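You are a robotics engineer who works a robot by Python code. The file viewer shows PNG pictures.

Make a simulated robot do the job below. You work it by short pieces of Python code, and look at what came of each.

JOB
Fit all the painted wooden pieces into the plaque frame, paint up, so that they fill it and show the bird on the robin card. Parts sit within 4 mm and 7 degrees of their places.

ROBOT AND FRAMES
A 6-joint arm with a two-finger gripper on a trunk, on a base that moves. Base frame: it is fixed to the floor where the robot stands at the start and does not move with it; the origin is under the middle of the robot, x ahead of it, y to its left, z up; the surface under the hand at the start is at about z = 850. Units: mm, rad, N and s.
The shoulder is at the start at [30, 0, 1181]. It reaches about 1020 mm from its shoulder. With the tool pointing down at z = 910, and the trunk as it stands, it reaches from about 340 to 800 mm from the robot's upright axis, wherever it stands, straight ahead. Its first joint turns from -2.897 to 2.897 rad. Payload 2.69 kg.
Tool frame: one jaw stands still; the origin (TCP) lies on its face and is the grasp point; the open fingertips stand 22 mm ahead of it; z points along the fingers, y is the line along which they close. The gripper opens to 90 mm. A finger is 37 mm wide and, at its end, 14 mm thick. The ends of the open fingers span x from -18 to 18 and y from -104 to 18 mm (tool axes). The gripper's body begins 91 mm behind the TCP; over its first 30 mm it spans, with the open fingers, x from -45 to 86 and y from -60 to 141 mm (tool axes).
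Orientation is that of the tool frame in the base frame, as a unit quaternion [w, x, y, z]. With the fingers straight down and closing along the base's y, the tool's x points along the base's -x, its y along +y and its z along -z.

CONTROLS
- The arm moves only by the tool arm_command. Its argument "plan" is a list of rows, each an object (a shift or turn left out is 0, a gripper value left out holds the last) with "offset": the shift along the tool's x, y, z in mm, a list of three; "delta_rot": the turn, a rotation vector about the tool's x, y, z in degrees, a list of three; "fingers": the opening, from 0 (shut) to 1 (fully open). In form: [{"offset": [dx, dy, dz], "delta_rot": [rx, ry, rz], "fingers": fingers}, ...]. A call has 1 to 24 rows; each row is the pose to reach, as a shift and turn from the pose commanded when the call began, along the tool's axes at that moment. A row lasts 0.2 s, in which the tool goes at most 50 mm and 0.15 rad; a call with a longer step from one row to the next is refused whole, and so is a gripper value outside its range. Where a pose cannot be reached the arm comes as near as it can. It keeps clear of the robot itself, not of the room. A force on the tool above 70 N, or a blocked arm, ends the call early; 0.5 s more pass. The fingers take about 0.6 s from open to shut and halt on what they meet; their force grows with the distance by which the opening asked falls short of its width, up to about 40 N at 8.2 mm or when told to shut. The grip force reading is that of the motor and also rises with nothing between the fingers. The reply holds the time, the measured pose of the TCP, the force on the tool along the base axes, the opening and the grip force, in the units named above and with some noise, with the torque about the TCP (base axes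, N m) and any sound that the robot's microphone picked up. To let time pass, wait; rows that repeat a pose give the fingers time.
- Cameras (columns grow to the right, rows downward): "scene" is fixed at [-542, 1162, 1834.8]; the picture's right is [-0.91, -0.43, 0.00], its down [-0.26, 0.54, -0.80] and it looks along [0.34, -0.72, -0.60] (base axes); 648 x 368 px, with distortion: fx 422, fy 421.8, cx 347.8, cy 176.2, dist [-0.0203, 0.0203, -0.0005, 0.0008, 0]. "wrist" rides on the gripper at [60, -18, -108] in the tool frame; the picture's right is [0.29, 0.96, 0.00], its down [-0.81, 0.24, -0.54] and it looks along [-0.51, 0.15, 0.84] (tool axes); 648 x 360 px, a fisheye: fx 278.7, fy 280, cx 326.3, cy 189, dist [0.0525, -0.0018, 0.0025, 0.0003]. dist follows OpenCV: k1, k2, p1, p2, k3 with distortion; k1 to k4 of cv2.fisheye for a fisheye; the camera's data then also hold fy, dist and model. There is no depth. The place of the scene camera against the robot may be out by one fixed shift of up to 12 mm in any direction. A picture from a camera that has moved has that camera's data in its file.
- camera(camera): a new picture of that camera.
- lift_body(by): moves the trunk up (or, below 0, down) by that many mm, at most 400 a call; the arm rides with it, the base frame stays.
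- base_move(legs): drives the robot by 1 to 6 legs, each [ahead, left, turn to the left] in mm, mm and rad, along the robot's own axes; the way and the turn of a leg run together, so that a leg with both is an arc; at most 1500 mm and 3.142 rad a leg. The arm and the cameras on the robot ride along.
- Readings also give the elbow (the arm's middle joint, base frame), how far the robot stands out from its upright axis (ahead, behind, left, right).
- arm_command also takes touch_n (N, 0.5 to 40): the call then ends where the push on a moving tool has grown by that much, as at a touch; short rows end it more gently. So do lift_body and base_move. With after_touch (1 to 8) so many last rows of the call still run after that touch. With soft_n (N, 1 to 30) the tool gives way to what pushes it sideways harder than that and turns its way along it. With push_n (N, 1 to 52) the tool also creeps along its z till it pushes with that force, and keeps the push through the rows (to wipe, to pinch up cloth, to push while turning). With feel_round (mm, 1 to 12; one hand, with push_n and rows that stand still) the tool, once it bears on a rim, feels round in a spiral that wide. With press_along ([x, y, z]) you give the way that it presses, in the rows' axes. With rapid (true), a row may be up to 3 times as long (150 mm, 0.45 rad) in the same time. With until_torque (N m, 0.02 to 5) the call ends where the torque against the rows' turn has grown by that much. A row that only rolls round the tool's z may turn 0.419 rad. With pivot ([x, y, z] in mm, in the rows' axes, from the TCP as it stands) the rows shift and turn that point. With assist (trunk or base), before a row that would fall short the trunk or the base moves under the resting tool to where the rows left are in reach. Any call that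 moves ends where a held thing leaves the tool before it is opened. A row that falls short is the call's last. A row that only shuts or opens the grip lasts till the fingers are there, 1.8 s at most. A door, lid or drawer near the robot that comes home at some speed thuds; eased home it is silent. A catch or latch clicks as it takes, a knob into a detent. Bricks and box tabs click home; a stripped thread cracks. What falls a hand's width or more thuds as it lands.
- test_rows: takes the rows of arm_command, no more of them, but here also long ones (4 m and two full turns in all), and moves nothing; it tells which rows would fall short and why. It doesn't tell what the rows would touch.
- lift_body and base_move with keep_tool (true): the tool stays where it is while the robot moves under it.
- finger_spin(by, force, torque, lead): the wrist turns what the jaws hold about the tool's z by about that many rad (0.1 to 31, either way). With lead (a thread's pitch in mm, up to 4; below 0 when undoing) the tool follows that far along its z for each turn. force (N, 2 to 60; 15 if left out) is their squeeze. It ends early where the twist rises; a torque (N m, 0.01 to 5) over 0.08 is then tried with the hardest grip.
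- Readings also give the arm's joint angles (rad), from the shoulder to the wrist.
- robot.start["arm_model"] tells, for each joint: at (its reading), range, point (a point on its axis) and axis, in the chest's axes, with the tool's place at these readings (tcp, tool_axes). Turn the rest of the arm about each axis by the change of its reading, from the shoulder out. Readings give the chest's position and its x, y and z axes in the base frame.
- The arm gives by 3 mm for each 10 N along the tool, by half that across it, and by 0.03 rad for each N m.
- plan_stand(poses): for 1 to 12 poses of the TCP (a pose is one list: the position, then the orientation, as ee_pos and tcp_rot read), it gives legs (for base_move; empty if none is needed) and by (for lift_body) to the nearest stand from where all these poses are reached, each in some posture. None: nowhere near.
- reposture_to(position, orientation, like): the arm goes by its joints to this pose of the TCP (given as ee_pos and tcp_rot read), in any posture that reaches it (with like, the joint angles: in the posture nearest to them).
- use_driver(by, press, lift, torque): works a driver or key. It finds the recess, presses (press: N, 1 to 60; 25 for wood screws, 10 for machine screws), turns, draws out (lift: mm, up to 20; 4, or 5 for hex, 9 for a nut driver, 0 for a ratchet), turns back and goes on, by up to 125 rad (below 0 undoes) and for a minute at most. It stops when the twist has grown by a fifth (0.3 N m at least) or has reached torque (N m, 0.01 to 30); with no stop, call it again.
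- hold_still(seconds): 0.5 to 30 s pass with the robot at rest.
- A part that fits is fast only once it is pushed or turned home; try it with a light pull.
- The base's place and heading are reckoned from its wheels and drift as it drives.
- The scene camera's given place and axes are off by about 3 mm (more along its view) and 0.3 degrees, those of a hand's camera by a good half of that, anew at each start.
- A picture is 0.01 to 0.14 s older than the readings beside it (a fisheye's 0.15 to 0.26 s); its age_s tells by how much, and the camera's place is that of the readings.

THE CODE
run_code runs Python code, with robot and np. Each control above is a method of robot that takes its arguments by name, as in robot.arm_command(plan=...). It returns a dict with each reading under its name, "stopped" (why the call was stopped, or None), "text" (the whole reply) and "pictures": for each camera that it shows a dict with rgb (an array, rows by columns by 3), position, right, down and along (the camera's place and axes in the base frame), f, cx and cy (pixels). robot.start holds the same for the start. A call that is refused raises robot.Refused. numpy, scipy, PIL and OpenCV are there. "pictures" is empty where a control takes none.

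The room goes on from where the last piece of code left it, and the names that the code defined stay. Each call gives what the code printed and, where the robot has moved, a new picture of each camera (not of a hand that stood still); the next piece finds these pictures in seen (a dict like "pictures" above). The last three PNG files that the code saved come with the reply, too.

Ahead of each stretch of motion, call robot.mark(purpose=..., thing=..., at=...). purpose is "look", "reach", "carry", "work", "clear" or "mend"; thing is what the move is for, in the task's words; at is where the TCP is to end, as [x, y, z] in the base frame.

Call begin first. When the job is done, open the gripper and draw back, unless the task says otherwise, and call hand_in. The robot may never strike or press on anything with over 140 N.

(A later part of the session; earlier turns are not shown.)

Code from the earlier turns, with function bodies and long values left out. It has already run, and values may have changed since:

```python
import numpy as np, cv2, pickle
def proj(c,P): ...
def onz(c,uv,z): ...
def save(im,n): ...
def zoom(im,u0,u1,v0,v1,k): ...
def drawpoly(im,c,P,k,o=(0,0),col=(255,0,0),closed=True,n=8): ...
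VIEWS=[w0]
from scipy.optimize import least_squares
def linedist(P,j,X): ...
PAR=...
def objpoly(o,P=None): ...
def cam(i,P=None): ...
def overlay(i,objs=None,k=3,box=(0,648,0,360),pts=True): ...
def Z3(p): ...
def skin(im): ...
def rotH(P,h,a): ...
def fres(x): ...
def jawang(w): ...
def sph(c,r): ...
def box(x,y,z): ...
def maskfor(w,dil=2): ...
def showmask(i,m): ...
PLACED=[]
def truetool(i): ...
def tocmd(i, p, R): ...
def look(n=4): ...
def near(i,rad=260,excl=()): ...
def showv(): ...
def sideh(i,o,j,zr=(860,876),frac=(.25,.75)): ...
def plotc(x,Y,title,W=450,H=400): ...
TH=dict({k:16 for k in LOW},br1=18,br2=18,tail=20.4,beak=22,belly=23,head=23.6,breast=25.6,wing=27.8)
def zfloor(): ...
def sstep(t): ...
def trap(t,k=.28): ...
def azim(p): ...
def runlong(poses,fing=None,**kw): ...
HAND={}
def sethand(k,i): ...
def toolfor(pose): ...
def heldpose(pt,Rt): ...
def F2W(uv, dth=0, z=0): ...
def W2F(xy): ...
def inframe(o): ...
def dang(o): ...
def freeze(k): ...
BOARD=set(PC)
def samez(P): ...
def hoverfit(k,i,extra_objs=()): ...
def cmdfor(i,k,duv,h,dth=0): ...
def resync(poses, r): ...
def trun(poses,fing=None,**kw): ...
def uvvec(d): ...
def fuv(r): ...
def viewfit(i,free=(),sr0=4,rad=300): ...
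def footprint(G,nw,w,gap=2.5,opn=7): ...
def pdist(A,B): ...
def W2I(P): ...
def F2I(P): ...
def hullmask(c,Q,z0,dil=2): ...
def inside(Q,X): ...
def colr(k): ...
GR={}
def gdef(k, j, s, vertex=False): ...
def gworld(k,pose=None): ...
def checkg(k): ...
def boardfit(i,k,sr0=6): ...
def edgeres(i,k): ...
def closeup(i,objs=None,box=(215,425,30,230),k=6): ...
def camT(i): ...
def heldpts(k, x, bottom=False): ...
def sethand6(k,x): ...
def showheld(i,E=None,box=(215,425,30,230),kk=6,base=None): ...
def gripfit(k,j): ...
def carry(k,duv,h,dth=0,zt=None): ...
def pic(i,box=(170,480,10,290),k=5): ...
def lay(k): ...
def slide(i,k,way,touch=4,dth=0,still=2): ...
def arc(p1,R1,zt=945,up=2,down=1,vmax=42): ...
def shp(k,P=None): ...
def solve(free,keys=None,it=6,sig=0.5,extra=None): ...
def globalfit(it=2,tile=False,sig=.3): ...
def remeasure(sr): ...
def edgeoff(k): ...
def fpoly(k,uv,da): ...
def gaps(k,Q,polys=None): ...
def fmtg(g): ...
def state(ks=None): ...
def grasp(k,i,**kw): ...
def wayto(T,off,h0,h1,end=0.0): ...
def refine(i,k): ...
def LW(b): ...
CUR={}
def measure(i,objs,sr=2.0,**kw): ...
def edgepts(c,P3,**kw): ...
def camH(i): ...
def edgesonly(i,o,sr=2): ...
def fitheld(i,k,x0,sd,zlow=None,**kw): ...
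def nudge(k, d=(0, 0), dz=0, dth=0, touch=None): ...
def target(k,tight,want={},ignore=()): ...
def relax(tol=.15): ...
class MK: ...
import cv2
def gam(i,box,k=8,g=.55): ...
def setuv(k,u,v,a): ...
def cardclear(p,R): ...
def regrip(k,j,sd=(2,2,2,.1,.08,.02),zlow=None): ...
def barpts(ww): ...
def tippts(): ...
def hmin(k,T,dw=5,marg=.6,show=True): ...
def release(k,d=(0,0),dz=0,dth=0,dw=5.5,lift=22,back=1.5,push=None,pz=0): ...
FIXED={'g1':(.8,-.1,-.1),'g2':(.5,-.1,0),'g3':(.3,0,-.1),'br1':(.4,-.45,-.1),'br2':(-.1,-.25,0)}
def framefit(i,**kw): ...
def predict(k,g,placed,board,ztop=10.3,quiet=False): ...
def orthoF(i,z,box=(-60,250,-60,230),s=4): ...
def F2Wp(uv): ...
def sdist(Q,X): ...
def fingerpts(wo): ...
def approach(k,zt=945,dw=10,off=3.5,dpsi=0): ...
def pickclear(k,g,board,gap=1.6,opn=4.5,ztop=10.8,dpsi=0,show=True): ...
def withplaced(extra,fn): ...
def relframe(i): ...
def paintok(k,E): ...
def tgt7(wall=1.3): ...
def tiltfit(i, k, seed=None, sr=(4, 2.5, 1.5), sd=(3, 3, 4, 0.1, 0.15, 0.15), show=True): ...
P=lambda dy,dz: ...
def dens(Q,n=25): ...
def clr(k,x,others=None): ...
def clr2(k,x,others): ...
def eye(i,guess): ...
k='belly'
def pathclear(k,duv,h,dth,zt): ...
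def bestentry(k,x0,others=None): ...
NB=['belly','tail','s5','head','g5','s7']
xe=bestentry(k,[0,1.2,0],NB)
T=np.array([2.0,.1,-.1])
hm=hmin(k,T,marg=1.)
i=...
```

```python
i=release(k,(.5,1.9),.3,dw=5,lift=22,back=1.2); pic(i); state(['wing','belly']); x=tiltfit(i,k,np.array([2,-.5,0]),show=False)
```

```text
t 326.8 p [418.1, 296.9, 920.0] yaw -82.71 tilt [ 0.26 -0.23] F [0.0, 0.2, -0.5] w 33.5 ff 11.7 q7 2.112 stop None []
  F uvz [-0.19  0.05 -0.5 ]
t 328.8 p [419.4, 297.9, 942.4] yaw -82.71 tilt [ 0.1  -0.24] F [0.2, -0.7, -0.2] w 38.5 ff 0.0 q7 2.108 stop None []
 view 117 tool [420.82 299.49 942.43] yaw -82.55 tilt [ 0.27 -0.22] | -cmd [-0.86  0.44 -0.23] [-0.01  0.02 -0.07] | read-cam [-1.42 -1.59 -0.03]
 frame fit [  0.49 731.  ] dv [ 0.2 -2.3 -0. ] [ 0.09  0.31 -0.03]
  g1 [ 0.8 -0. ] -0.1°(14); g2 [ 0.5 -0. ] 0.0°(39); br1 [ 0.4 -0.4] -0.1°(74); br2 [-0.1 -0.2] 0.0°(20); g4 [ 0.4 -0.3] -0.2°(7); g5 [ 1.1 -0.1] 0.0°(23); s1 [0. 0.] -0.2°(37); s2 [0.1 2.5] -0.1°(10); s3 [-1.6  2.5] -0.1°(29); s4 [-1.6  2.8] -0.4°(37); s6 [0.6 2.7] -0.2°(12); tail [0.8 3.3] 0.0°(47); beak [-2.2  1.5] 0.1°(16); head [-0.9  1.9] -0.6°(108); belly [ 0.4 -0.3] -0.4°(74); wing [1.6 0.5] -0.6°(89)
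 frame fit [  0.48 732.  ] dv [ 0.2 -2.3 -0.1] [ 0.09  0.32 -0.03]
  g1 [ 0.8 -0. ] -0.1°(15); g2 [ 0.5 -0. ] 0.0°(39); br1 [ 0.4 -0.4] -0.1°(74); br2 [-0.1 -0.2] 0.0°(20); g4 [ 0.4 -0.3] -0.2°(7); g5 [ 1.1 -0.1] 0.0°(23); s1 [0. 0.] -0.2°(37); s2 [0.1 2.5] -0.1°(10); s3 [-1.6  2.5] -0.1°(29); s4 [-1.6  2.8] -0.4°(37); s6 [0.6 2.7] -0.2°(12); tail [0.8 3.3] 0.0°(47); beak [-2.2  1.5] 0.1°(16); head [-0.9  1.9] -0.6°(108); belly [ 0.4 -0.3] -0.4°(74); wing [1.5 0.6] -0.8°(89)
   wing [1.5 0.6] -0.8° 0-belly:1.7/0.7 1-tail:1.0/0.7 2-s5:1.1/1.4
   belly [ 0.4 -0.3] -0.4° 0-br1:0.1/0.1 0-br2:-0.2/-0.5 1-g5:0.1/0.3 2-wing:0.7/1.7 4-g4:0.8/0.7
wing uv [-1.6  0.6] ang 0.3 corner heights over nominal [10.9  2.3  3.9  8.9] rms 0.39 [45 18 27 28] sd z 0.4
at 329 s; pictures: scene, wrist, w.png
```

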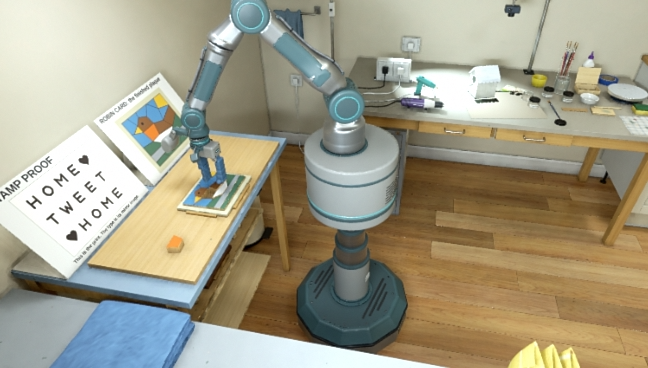

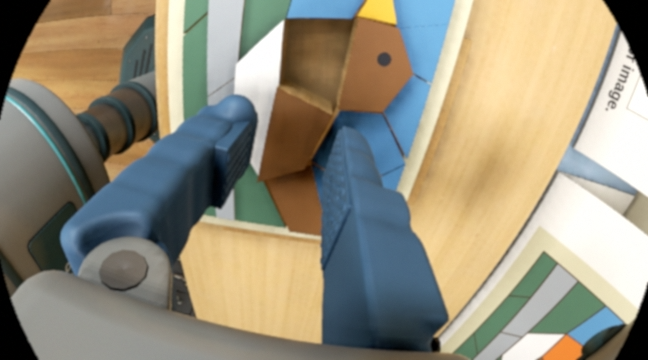

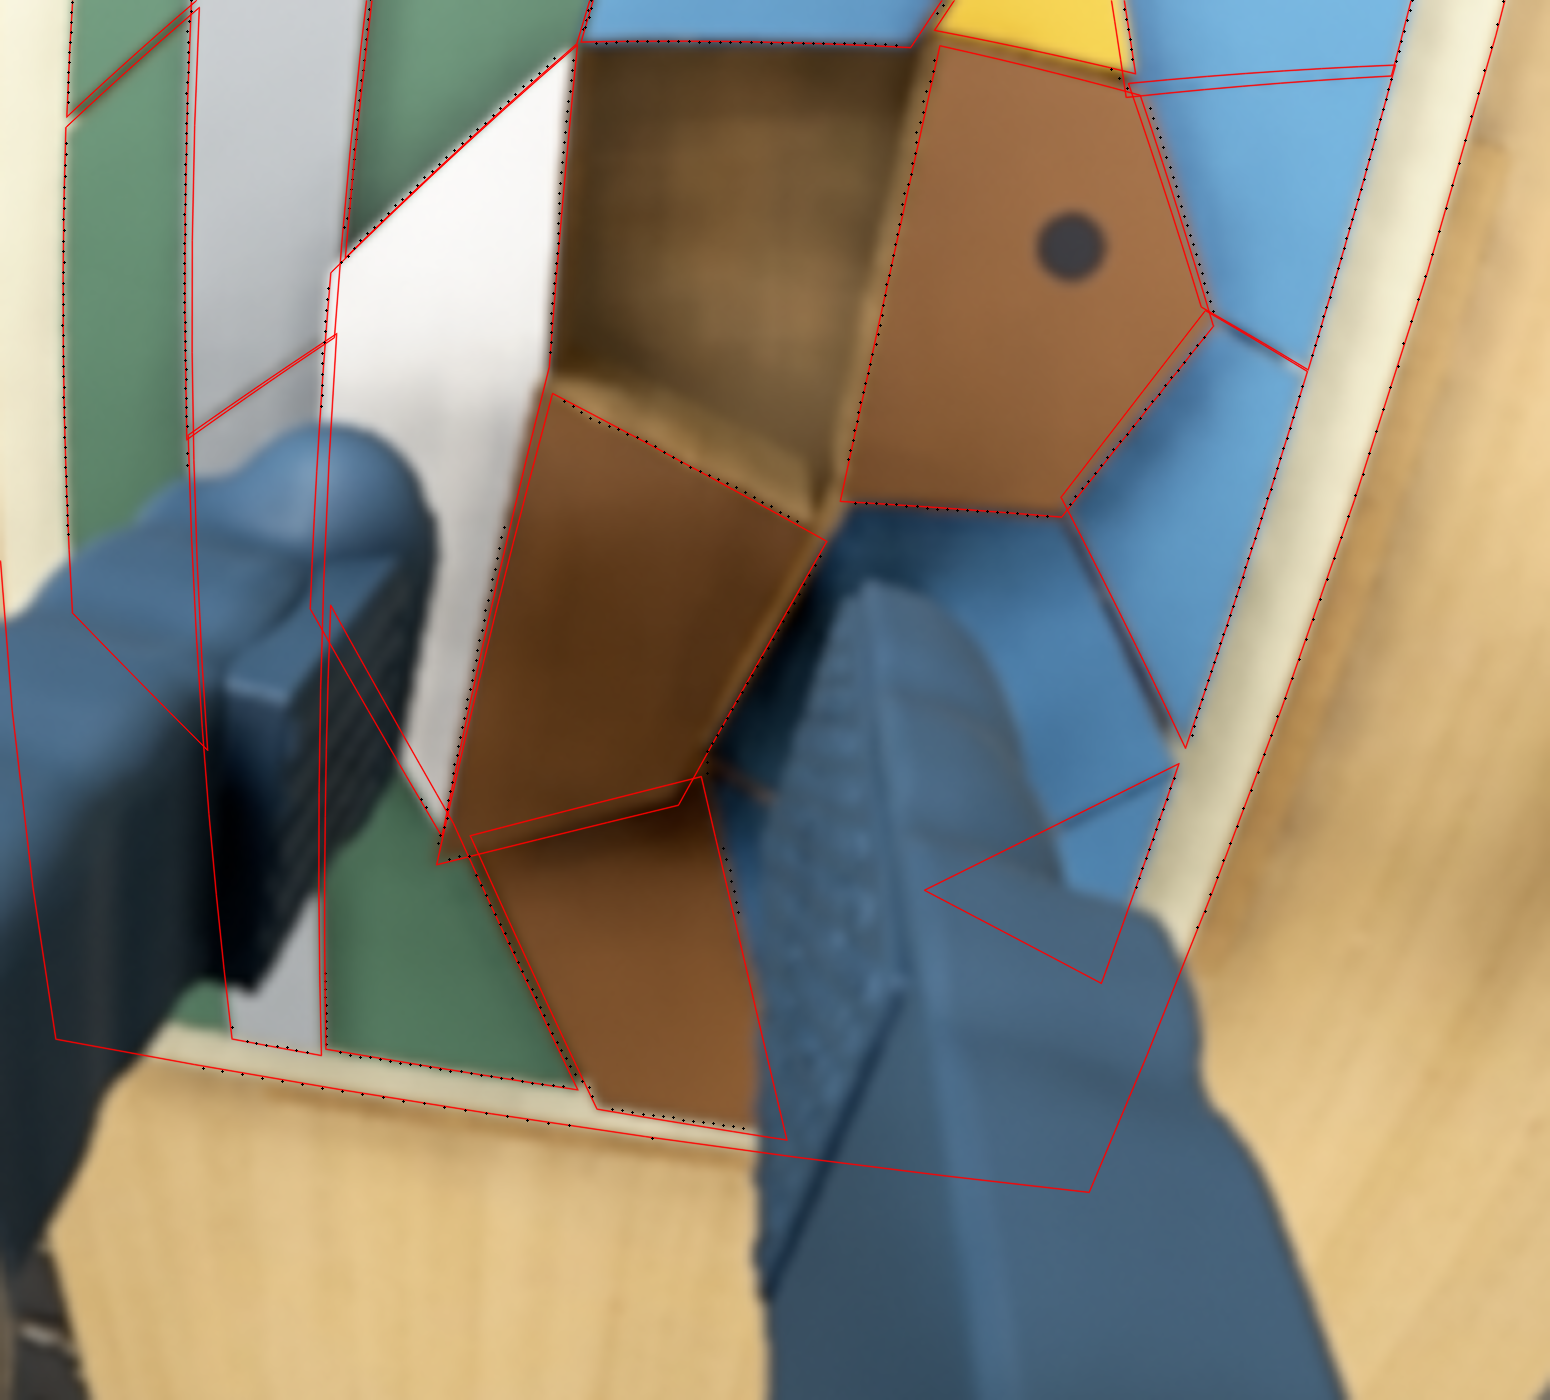

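```python
def drawpiece(i,k,box,kk=9,g=.6,bottom=True,ks=None):
    c=cam(i); rgb=(255*(c['rgb']/255.)**g).astype(np.uint8); im=zoom(rgb,*box,kk); o0=np.array([box[0],box[2]])
    for o in (ks or [k]):
        Q=objpoly(o); drawpoly(im,c,Q,kk,o0)
    if bottom:
        Q=objpoly(k).copy(); Q[:,2]=zfloor(); q=(proj(c,Q)-o0+.5)*kk-.5; cv2.polylines(im,[np.round(q).astype(np.int32)],True,(0,255,255),1,cv2.LINE_AA)
    return im
def fitedges(i,k,edges,seed,sr=(3,2,1.5),w={}):
    c=cam(i); x=np.array(seed,float); CUR['k']=k
    for s in sr:
        setuv(k,*x); E=edgepts(c,objpoly(k),sr=s,mask=VIEWS[i]['mask']); E=E[paintok(k,E)]; E=E[np.isin(E[:,0].astype(int),edges)]
        X=W2F(onz(c,E[:,1:3],PAR['p_'+k][3])); jj=E[:,0].astype(int)
        f=lambda y:np.r_[linedist(fpoly(k,y[:2],y[2]),jj,X)[0],(y-seed)*.1]
        x=least_squares(f,x,loss='soft_l1',f_scale=.3).x
    CUR['k']=None; setuv(k,*x); r=f(x)[:-3]
    print(k,x.round(2),{j:(int((jj==j).sum()),round(float(r[jj==j].mean()),2)) for j in np.unique(jj)}); return x
x=fitedges(i,'wing',[0,1,3],np.array([2,-.6,0]))
save(drawpiece(i,'wing',(235,355,65,195),10),'w.png')
```

```text
wing [ 0.88 -0.6   0.9 ] {np.int64(0): (45, -0.06), np.int64(1): (18, -0.34), np.int64(3): (28, -0.13)}
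at 329 s; pictures: w.png
```

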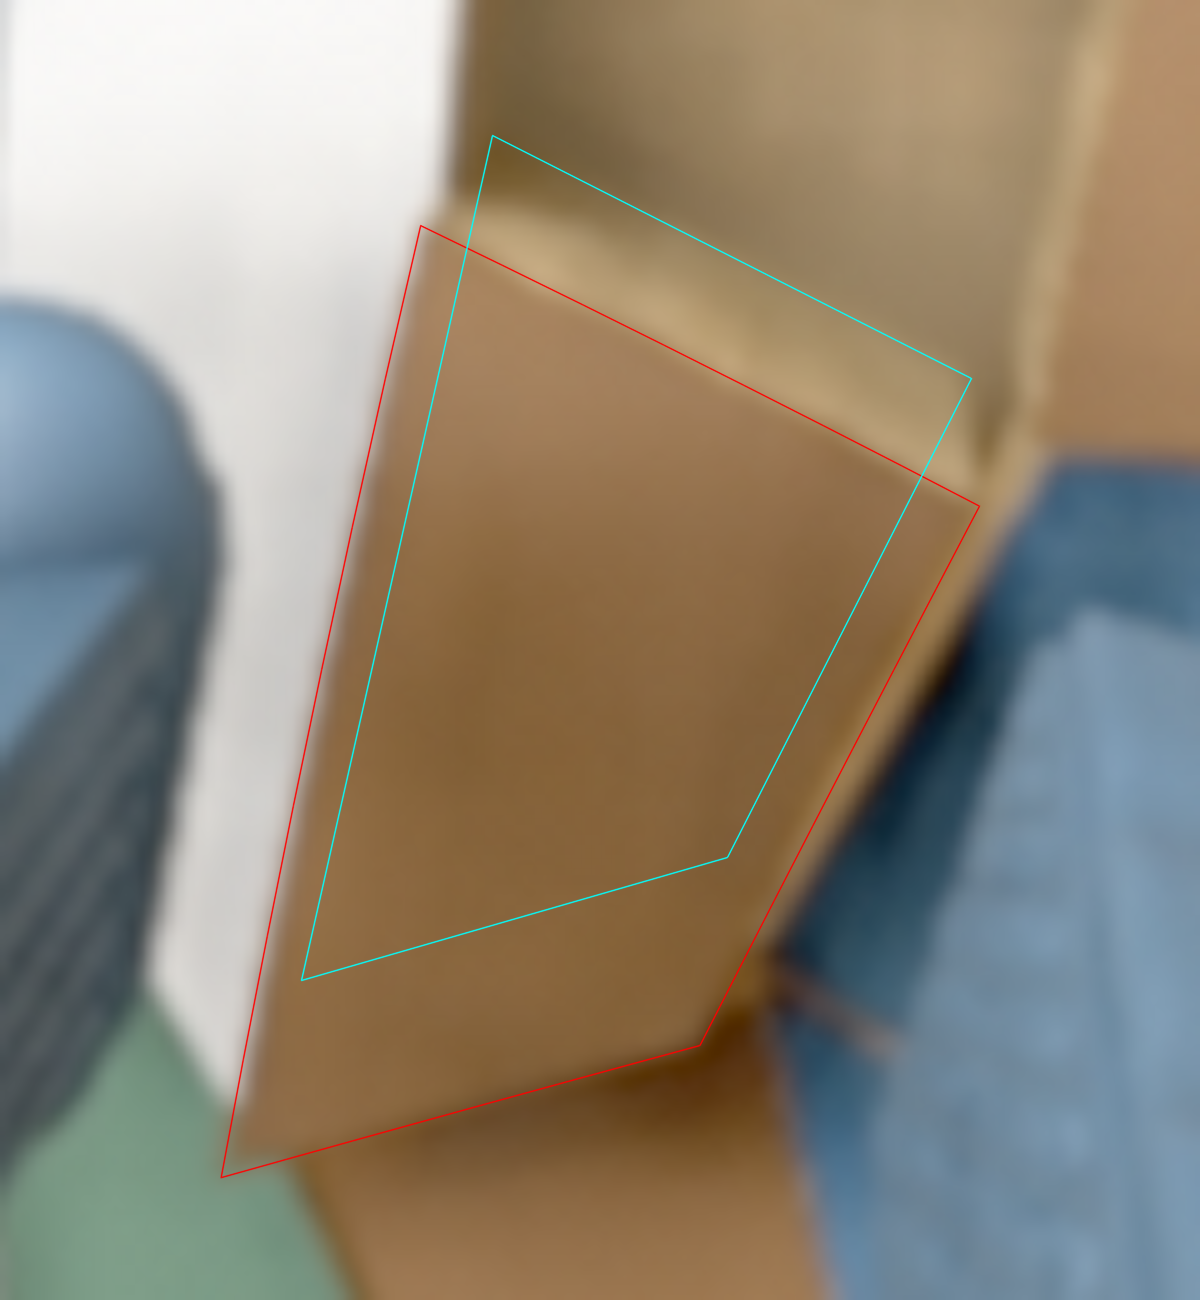

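```python
setuv('wing',1.1,-.5,.5); FIXED['wing']=(1.1,-.5,.5); setuv('belly',.3,-.5,-.3); FIXED['belly']=(.3,-.5,-.3)
k='breast'; GR[k]=(2,34); predict(k,GR[k],PLACED,BOARD,ztop=11.5)
i=approach(k,dw=8,off=3,zt=948); refine(i,k); save(overlay(i),'w.png')
```

```text
breast (2, 34)        w 36 | pick r 676 q7  130 fixed fo 151 moving fo 142 card 165 | place q7  115 turn  -15 h moving 6.2 belly fixed 12.7 head
t 331.5 p [353.8, 577.2, 927.3] yaw -71.93 tilt [-0.32 -0.05] F [-0.8, 0.3, -0.5] w 43.5 ff 0.1 q7 2.311 stop None []
 view 118 tool [353.97 577.34 927.06] yaw -72.04 tilt [-0.21  0.02] | -cmd [-0.14 -0.69  0.42] [ 0.02  0.21 -0.56] | read-cam [-0.17 -0.14  0.24]
 fit [   0.27 1014.  ] breast pts 121 edge res mm {0: -0.16, 1: 0.03, 2: -0.12, 3: 0.01} moved [ 0.03 -0.08 -0.04] dv [-0.6  1.2  1.9]
 in tool [[11.8, -38.4, 38.3], [-23.9, -36.3, 38.2], [-35.1, -2.0, 38.0], [17.7, -2.4, 38.2]]
 global [   0.23 9547.  ] fd [189.9  152.01 220.56 182.96] breast {0: -0.1, 1: 0.03, 2: -0.08, 3: 0.02} top 25.9 edge off [[-0.3, 0.3], [-0.0, -0.2], [0.1, -0.2], [-0.1, -0.3]]
at 332 s; pictures: scene, wrist, w.png
```

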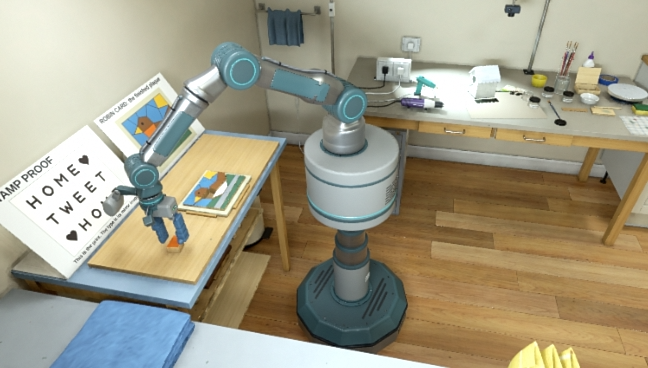

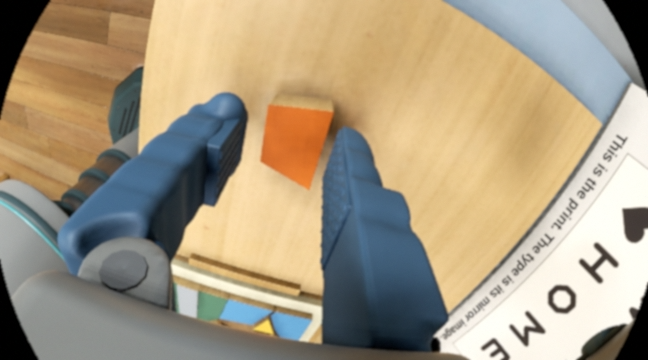

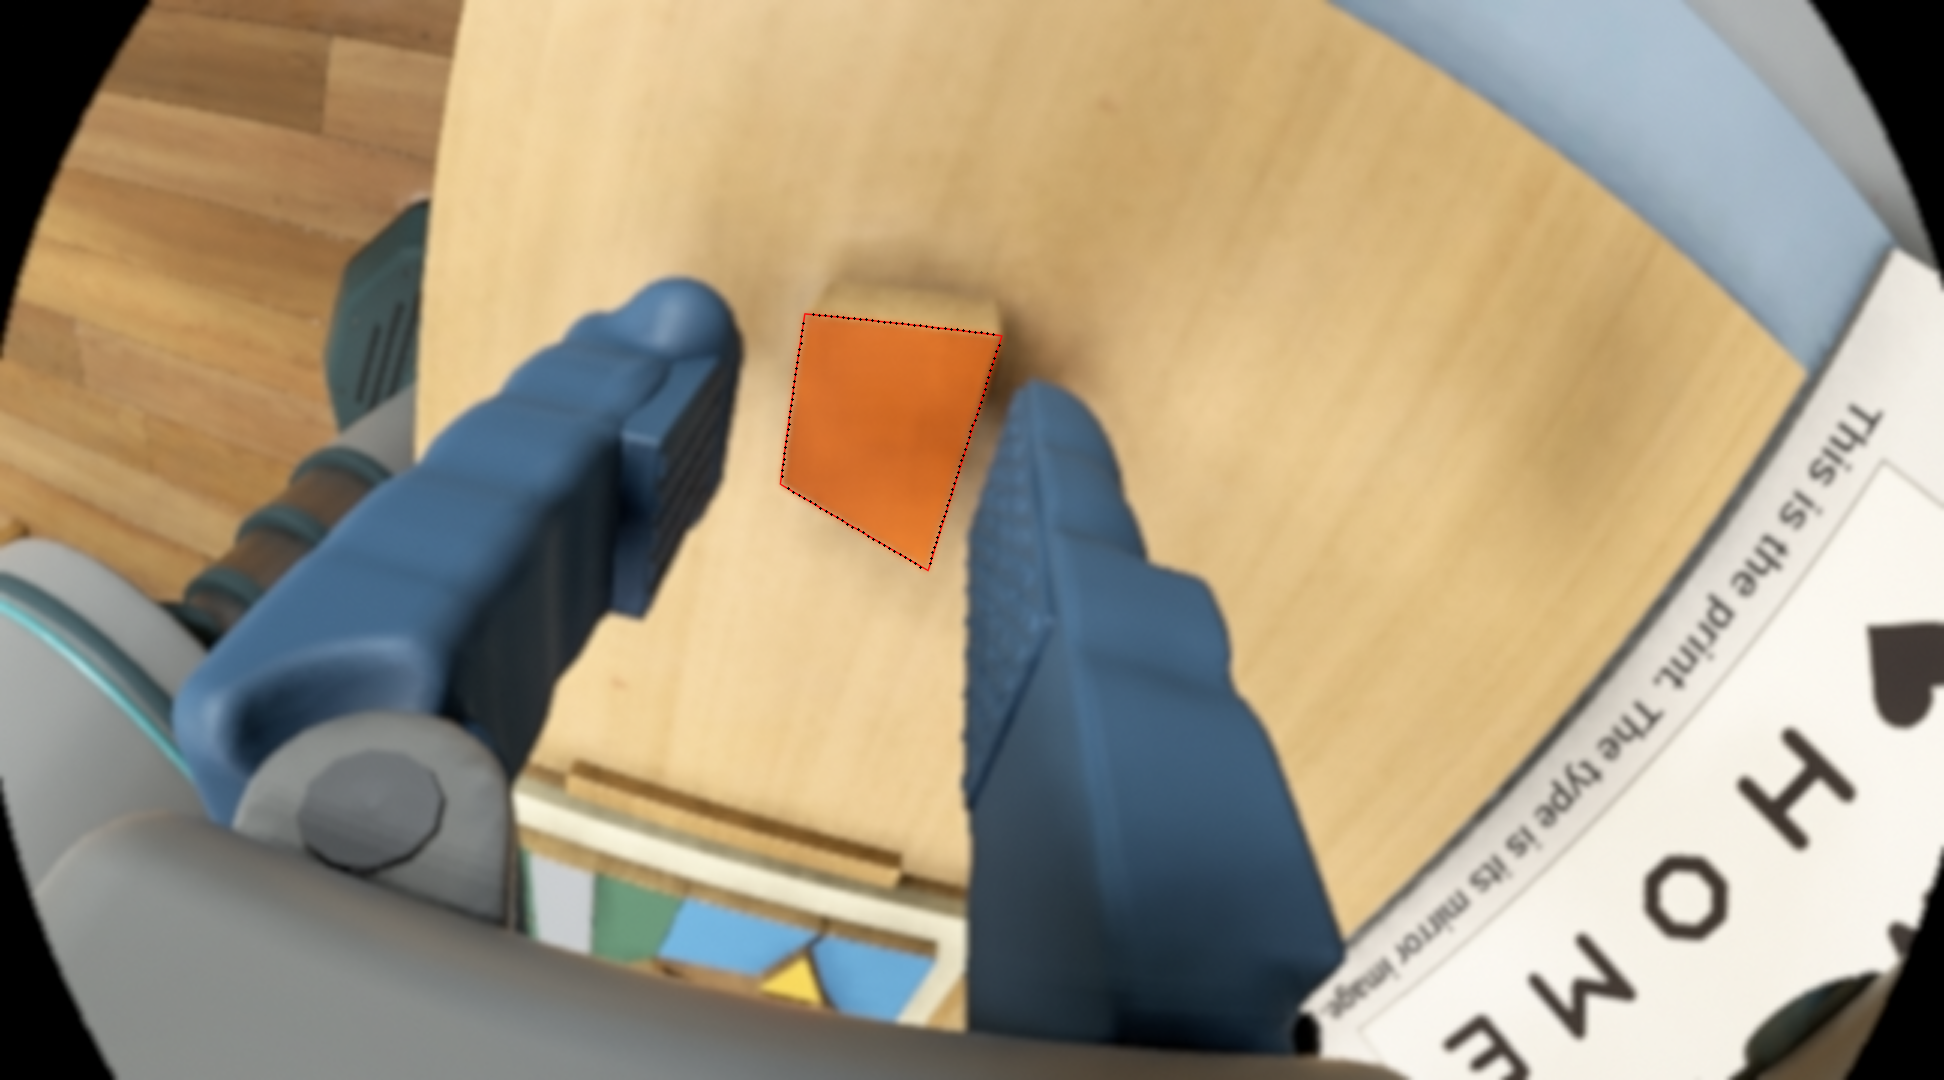

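```python
TH['breast']=26
j=grasp(k,i,ztop=11.3,gap=2,sq=3.8)
```

```text
t 333.9 p [354.0, 574.9, 899.0] yaw -71.45 tilt [0. 0.] F [0.1, -0.6, -0.8] w 34.3 ff 7.3 q7 2.309 stop None []
 view 119 tool [352.82 576.41 900.81] yaw -71.45 tilt [0.12 0.08] | -cmd [-1.12 -0.51  1.06] [ 0.17  0.14 -0.32] | read-cam [ 1.18 -1.51 -1.81]
 held [ 0.24 77.  ] {0: -0.1, 1: 0.14, 2: 0.11, 3: 0.08} in tool [[12.7, -35.2, 11.1], [-23.1, -34.0, 11.0], [-35.1, -0.2, 11.0], [17.7, 0.8, 11.1]]
 grip: rms 0.07 n 82 t [  4.13 -19.48 -10.83] roll,pitch [-1.5 -0.9] sd [0.18 0.17 0.34] [0.4 0.8 0.3] top z [10.7 10.2 10.8 11.7]
at 334 s; pictures: scene, wrist, w.png
```

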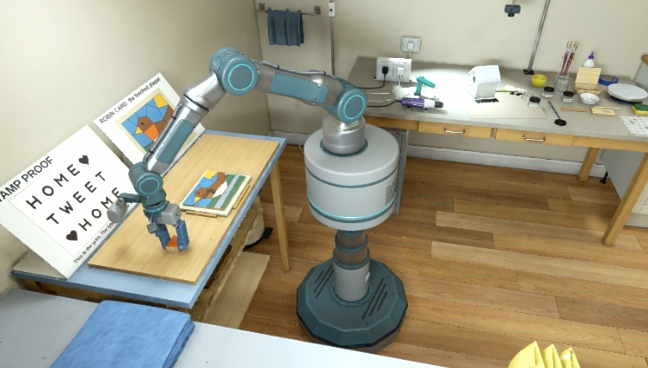

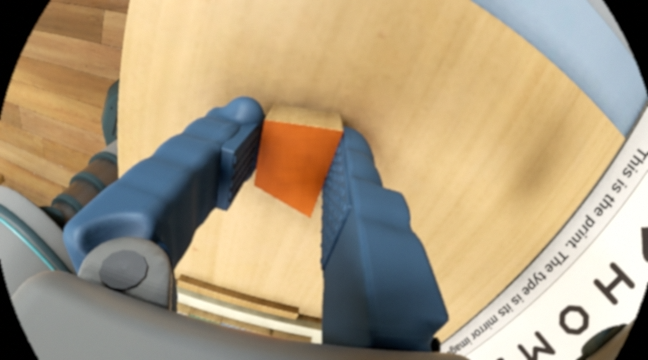

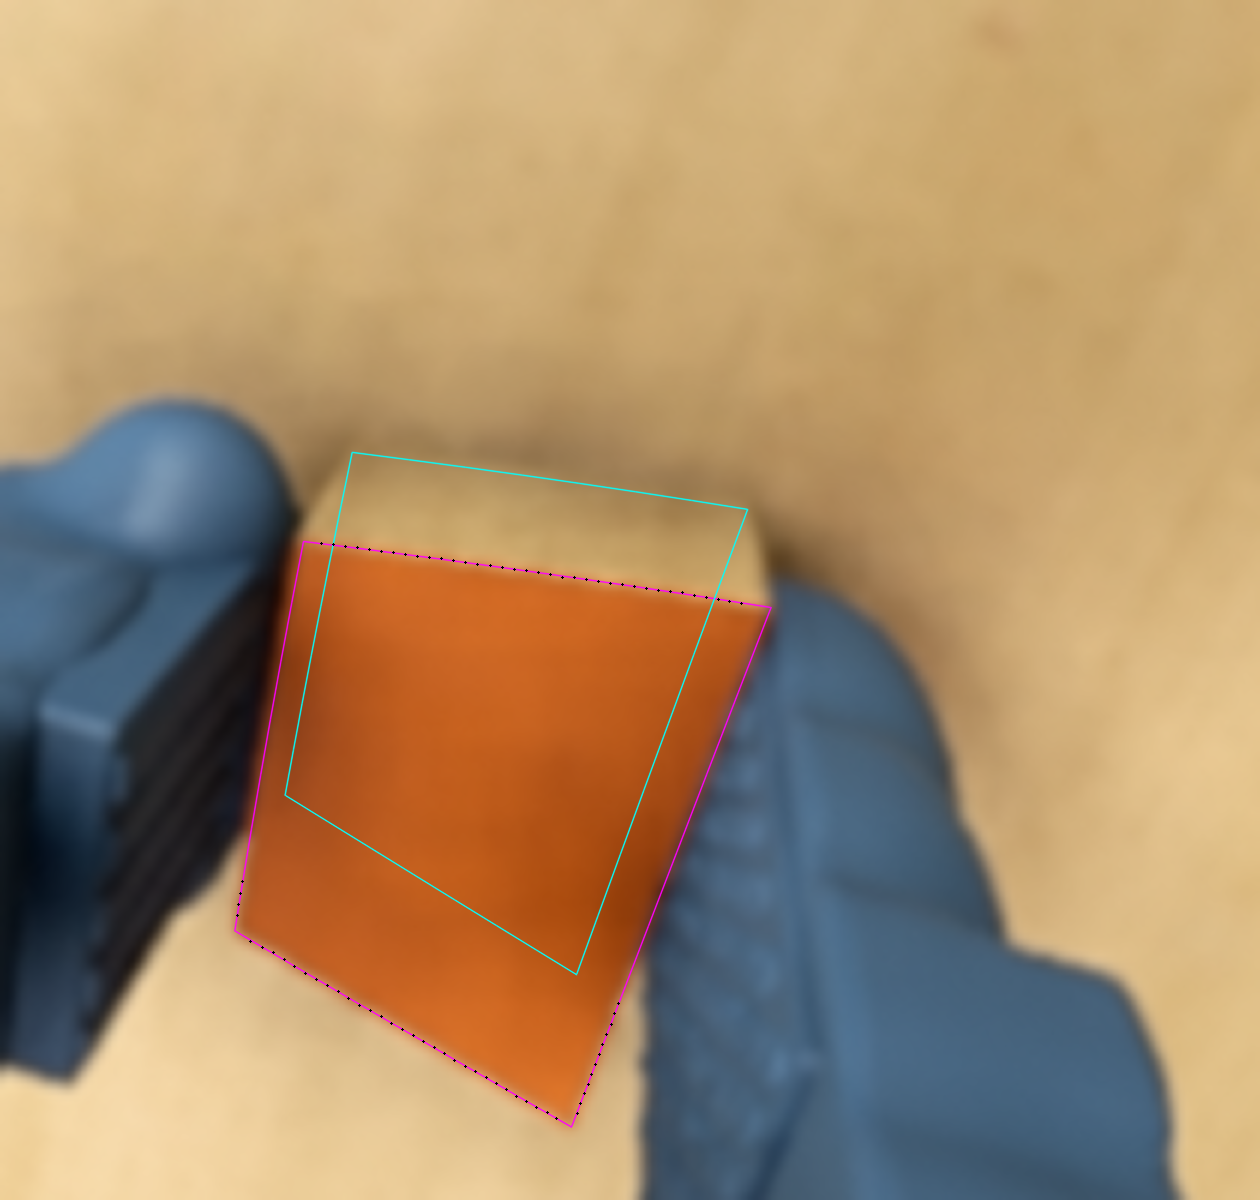

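```python
NB=['belly','wing','s1','head','beak','s5']
xe=bestentry(k,[0.5,.7,0],NB); print(xe.round(2),clr(k,xe))
for x_ in ([0,.7,0],[-1,.7,0],[.7,.7,0]): print(x_,clr(k,x_))
hmin(k,xe)
print(pathclear(k,xe[:2]+[-1,0],30.5,xe[2],948))
print(HAND['x'],HAND['t'])
```

```text
[ 0.55  0.8  -0.85] {'g4': 1.81, 's1': 1.16, 's5': 1.89, 'beak': 3.13, 'head': 0.87, 'belly': 0.92, 'wing': 1.21}
[0, 0.7, 0] {'g4': 1.38, 's1': 0.27, 's5': 1.83, 'beak': 2.4, 'head': 0.54, 'belly': 0.61, 'wing': 1.75}
[-1, 0.7, 0] {'g4': 1.22, 's1': -0.72, 's5': 2.43, 'beak': 1.51, 'head': 0.53, 'belly': 0.67, 'wing': 2.7}
[0.7, 0.7, 0] {'g4': 1.72, 's1': 0.96, 's5': 1.6, 'beak': 3.07, 'head': 0.54, 'belly': 0.58, 'wing': 1.09}
 hmin moving 5.6 (belly) fixed 12.1 (head)
[(14.5, 'head'), (13.9, 'head'), (12.4, 'head'), (10.9, 'head'), (9.4, 'head'), (3.8, 'wing'), (3.3, 'wing'), (2.7, 'wing'), (2.6, 'wing'), (2.5, 'wing'), (2.5, 'wing'), (2.5, 'wing')]
[  4.13 -19.48 -10.83  -0.04  -0.03  -0.02] [ -4.52 -20.14  11.69]
at 334 s; pictures: none, as the robot has not moved
```

```python
i=carry(k,np.array([-.3,.8]),30.5,-.8,zt=948); pic(i); print(clr(k,[*HAND['uv'],HAND['da']]))
```

```text
t 336.6 p [407.3, 344.8, 939.6] yaw -74.47 tilt [0. 0.] F [-0.6, -0.4, -1.3] w 34.3 ff 7.6 q7 2.039 stop None []
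 view 120 tool [408.   346.73 938.72] yaw -74.60 tilt [-0.05  0.17] | -cmd [-1.33 -0.45 -0.55] [ 0.17  0.05 -0.23] | read-cam [-0.7  -1.93  0.88]
 frame fit [  0.44 745.  ] dv [-0.4 -1.4  0.2] [-0.03  0.18  0.02]
  g1 [ 0.8 -0.1] -0.1°(50); g2 [ 0.5 -0.1] 0.0°(11); br1 [ 0.4 -0.4] -0.1°(103); br2 [-0.1 -0.2] 0.0°(21); g4 [ 0.4 -0.3] -0.2°(59); g5 [ 1.1 -0.1] 0.0°(20); s1 [0. 0.] -0.2°(106); s2 [0.1 2.4] -0.1°(52); s3 [-1.6  2.4] -0.1°(26); s4 [-1.7  2.6] -0.3°(9); sun [0.7 2.9] -0.2°(23); tail [0.8 3.3] 0.0°(57); beak [-2.2  1.5] 0.1°(44); head [-1.   1.9] -0.6°(24); belly [ 0.3 -0.5] -0.3°(5); wing [ 1.1 -0.5] 0.5°(34)
  held breast rms 0.09 n 75 slip [ 0.07 -0.02  0.02] roll,pitch [-1.7 -0.9] | underside uv [ 1.03 -1.82] ang -1.01 above floor 30.0
  gaps 0-belly:-1.6/-1.8 1-wing:0.1/-0.2 2-head:3.6/3.7 3-s1:1.3/1.2
{'g4': 0.09, 's1': 1.21, 's5': 4.28, 'beak': 4.69, 'head': 3.55, 'belly': -1.75, 'wing': -0.16}
at 337 s; pictures: scene, wrist, w.png
```

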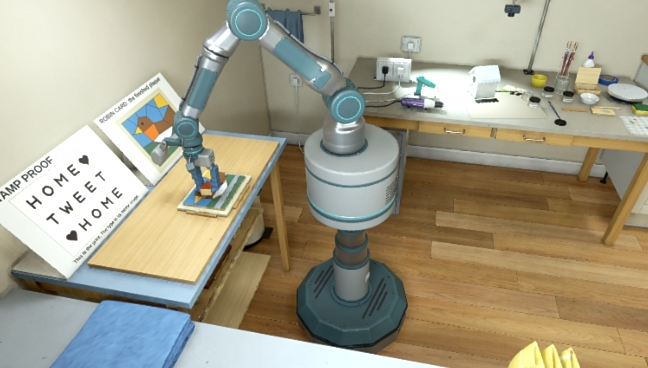

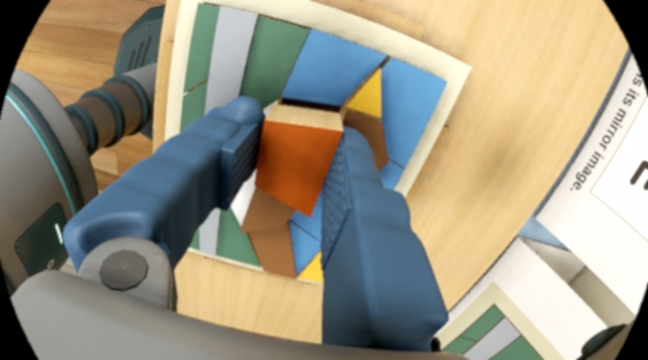

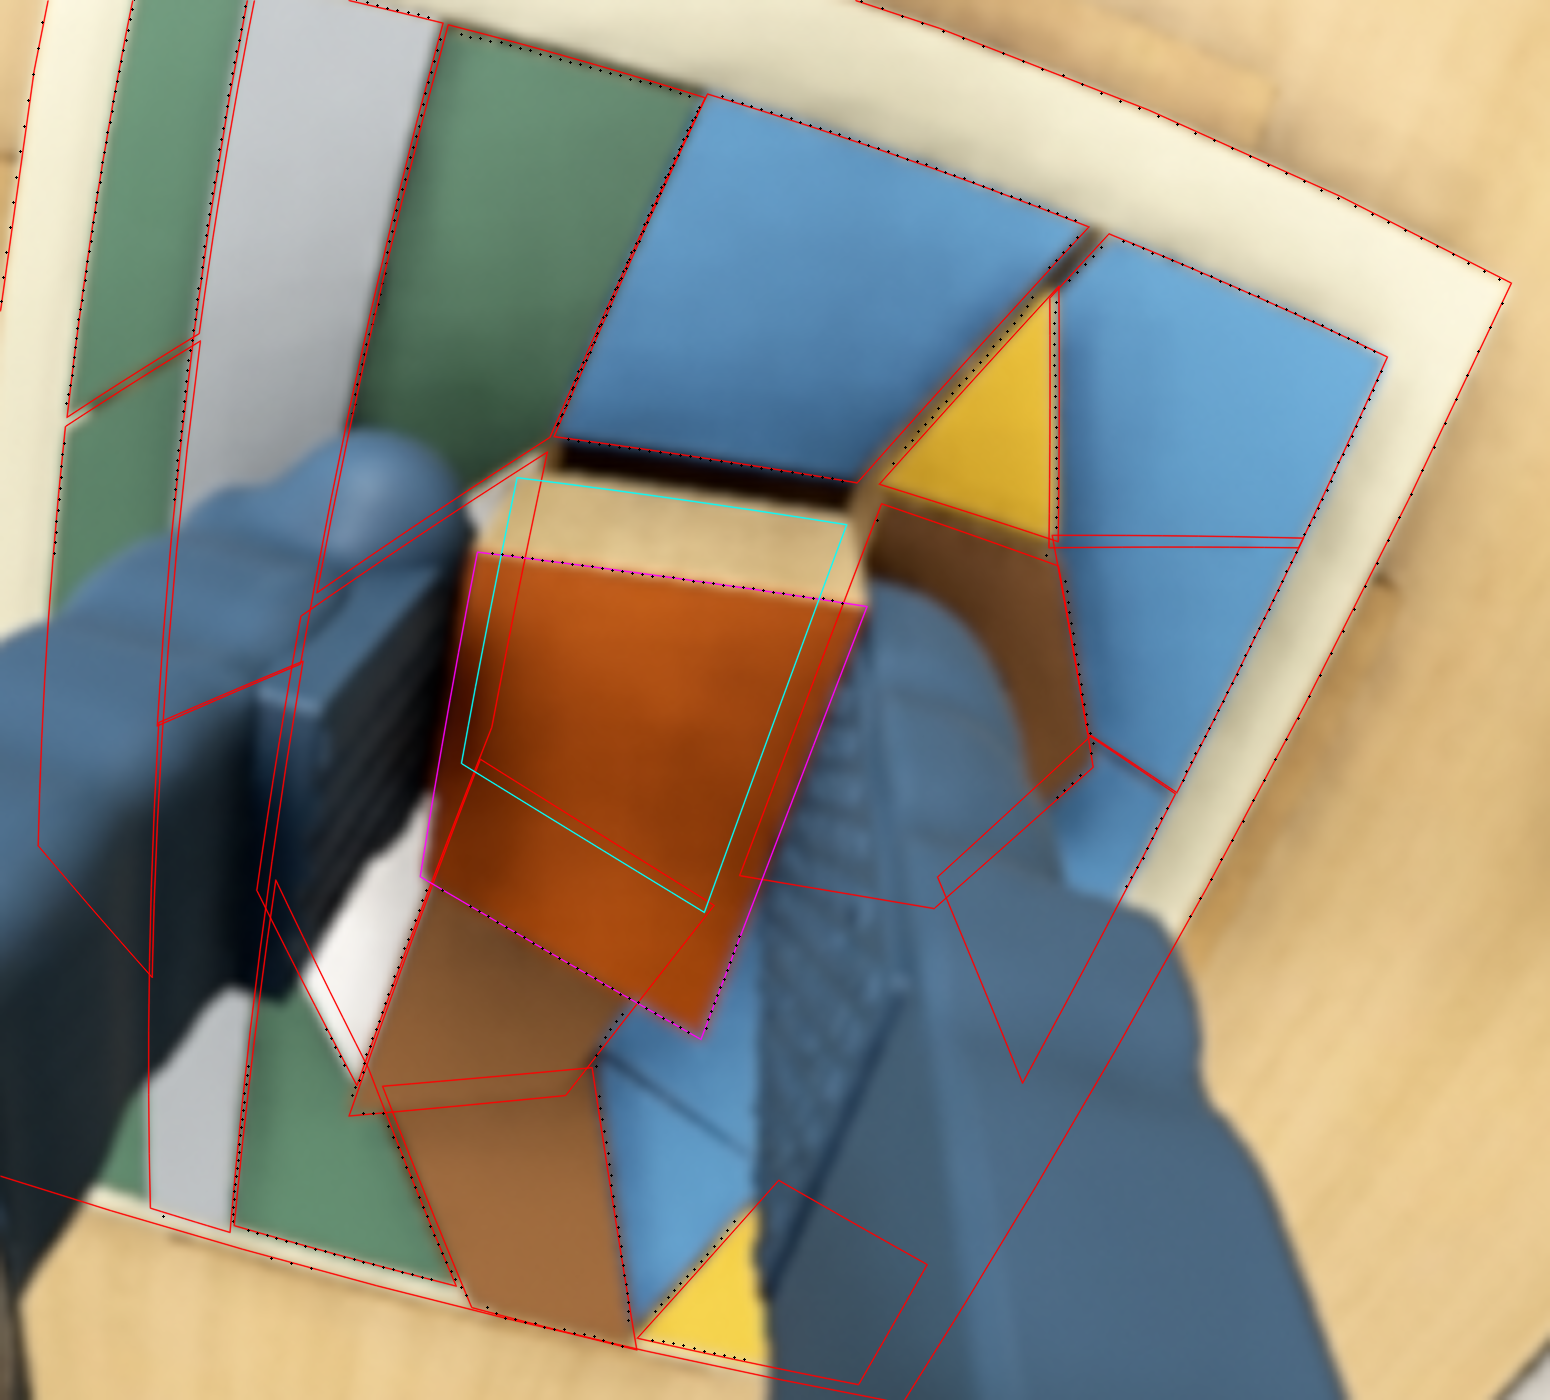

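```python
i=slide(i,k,[((0,-.4),29.7,-.8),((-.3,.3),28.5,-.8),((-.2,.3),26.5,-.8),((0,.3),25,-.8)],touch=2.5,still=1); pic(i); print(clr(k,[*HAND['uv'],HAND['da']]))
```

```text
t 338.0 p [408.9, 347.3, 933.6] yaw -74.47 tilt [-0.09  0.07] F [-0.1, -0.7, 0.3] w 34.3 ff 7.3 q7 2.04 stop None []
  F uvz [ 0.65 -0.27  0.3 ] T [-0.01, -0.01, -0.05]
 view 121 tool [408.3  348.38 933.43] yaw -74.42 tilt [-0.08  0.14] | -cmd [-2.75 -0.41 -0.88] [ 0.28  0.3  -0.26] | read-cam [ 0.6  -1.08  0.17]
 frame fit [  0.48 741.  ] dv [ 0.6 -1.5 -0.5] [ 0.02  0.15 -0.15]
  g1 [ 0.8 -0.1] -0.1°(55); g2 [ 0.5 -0.1] 0.0°(11); br1 [ 0.4 -0.4] -0.1°(106); br2 [-0.1 -0.2] 0.0°(23); g4 [ 0.4 -0.3] -0.2°(61); g5 [ 1.1 -0.1] 0.0°(21); s1 [0. 0.] -0.2°(79); s2 [0.1 2.4] -0.1°(54); s3 [-1.6  2.4] -0.1°(27); s4 [-1.7  2.6] -0.3°(6); sun [0.7 2.9] -0.2°(27); tail [0.8 3.3] 0.0°(58); beak [-2.2  1.5] 0.1°(44); head [-1.   1.9] -0.6°(21); belly [ 0.3 -0.5] -0.3°(7); wing [ 1.1 -0.5] 0.5°(41)
  held breast rms 0.08 n 76 slip [ 0.   -0.   -0.01] roll,pitch [-1.6 -1. ] | underside uv [-0.13 -0.23] ang -0.99 above floor 24.0
  gaps 0-belly:-0.0/-0.1 1-wing:1.7/1.5 2-head:2.0/2.1 3-s1:0.4/0.3
{'g4': 0.66, 's1': 0.3, 's5': 3.14, 'beak': 2.83, 'head': 1.97, 'belly': -0.12, 'wing': 1.45}
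at 338 s; pictures: scene, wrist, w.png
```

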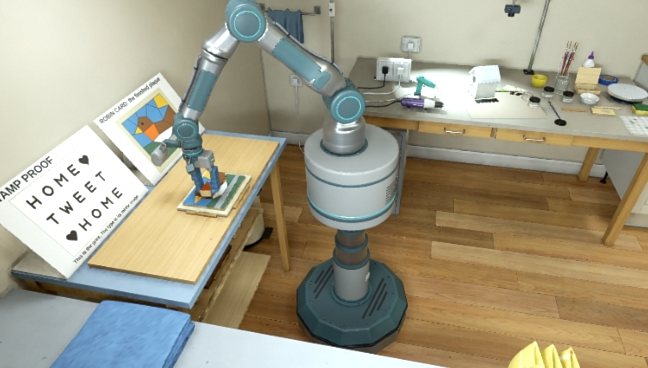

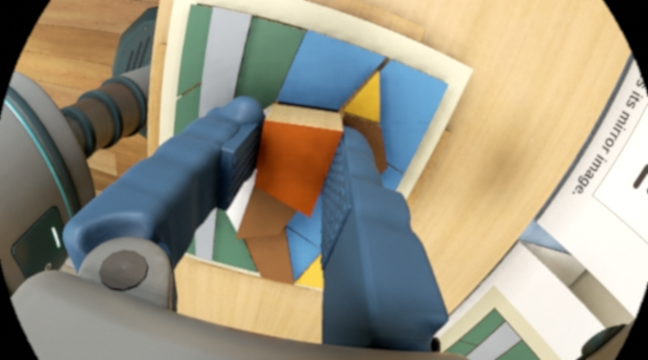

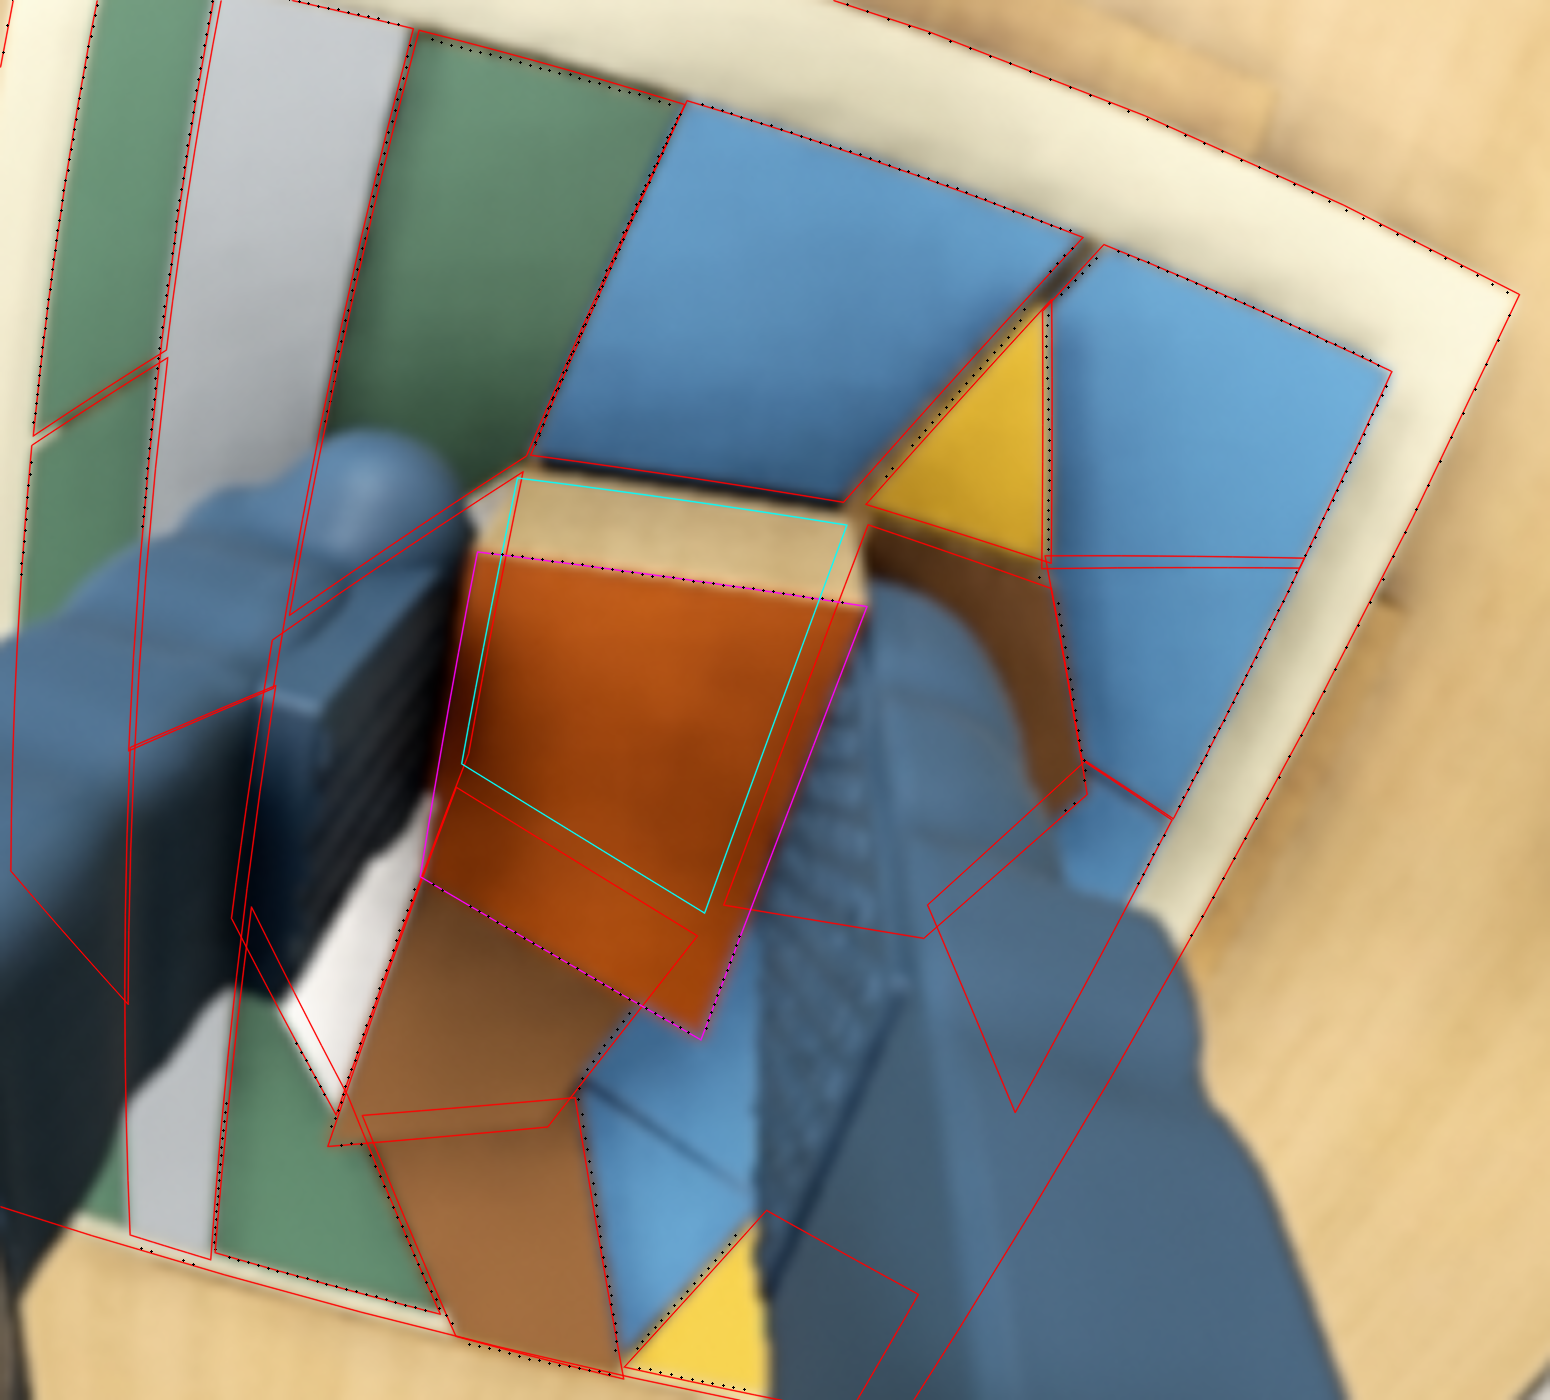

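```python
i=slide(i,k,[((.4,.5),23.4,-.8),((.9,.9),23,-.8),((.9,.9),21.5,-.8),((.9,.9),19.5,-.8),((.9,.9),18,-.8)],touch=2.5,still=1); pic(i); print(clr(k,[*HAND['uv'],HAND['da']]))
```

```text
t 339.4 p [410.5, 347.2, 928.2] yaw -74.06 tilt [ 0.53 -0.25] F [-0.4, 0.6, 0.3] w 34.3 ff 7.3 q7 2.053 stop None []
  F uvz [-0.68 -0.24  0.3 ] T [0.01, -0.02, 0.0]
 view 122 tool [409.98 348.4  927.1 ] yaw -74.10 tilt [ 0.55 -0.2 ] | -cmd [-2.34  0.24 -1.26] [ 0.1  -0.1  -0.13] | read-cam [ 0.52 -1.2   1.1 ]
 frame fit [  0.5 744. ] dv [ 0.9 -1.7  1.1] [0.03 0.19 0.02]
  g1 [ 0.8 -0.1] -0.1°(46); g2 [ 0.5 -0.1] 0.0°(15); br1 [ 0.4 -0.4] -0.1°(110); br2 [-0.1 -0.2] 0.0°(17); g4 [ 0.4 -0.3] -0.2°(63); g5 [ 1.1 -0.1] 0.0°(20); s1 [0. 0.] -0.2°(84); s2 [0.1 2.4] -0.1°(56); s3 [-1.6  2.4] -0.1°(27); s4 [-1.7  2.6] -0.3°(5); sun [0.7 2.9] -0.2°(30); tail [0.8 3.3] 0.0°(58); beak [-2.2  1.5] 0.1°(49); head [-1.   1.9] -0.6°(22); belly [ 0.3 -0.5] -0.3°(8); wing [ 1.1 -0.5] 0.5°(36)
  held breast rms 0.09 n 77 slip [-0.13  0.09  0.18] roll,pitch [-1.8 -2.3] | underside uv [1.09 1.85] ang -0.45 above floor 18.7
  gaps 0-belly:1.8/2.1 1-wing:1.1/1.2 2-head:-0.4/0.2 3-s1:1.7/1.9
{'g4': 2.94, 's1': 1.7, 's5': 0.57, 'beak': 3.51, 'head': -0.38, 'belly': 1.84, 'wing': 1.13}
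at 339 s; pictures: scene, wrist, w.png
```

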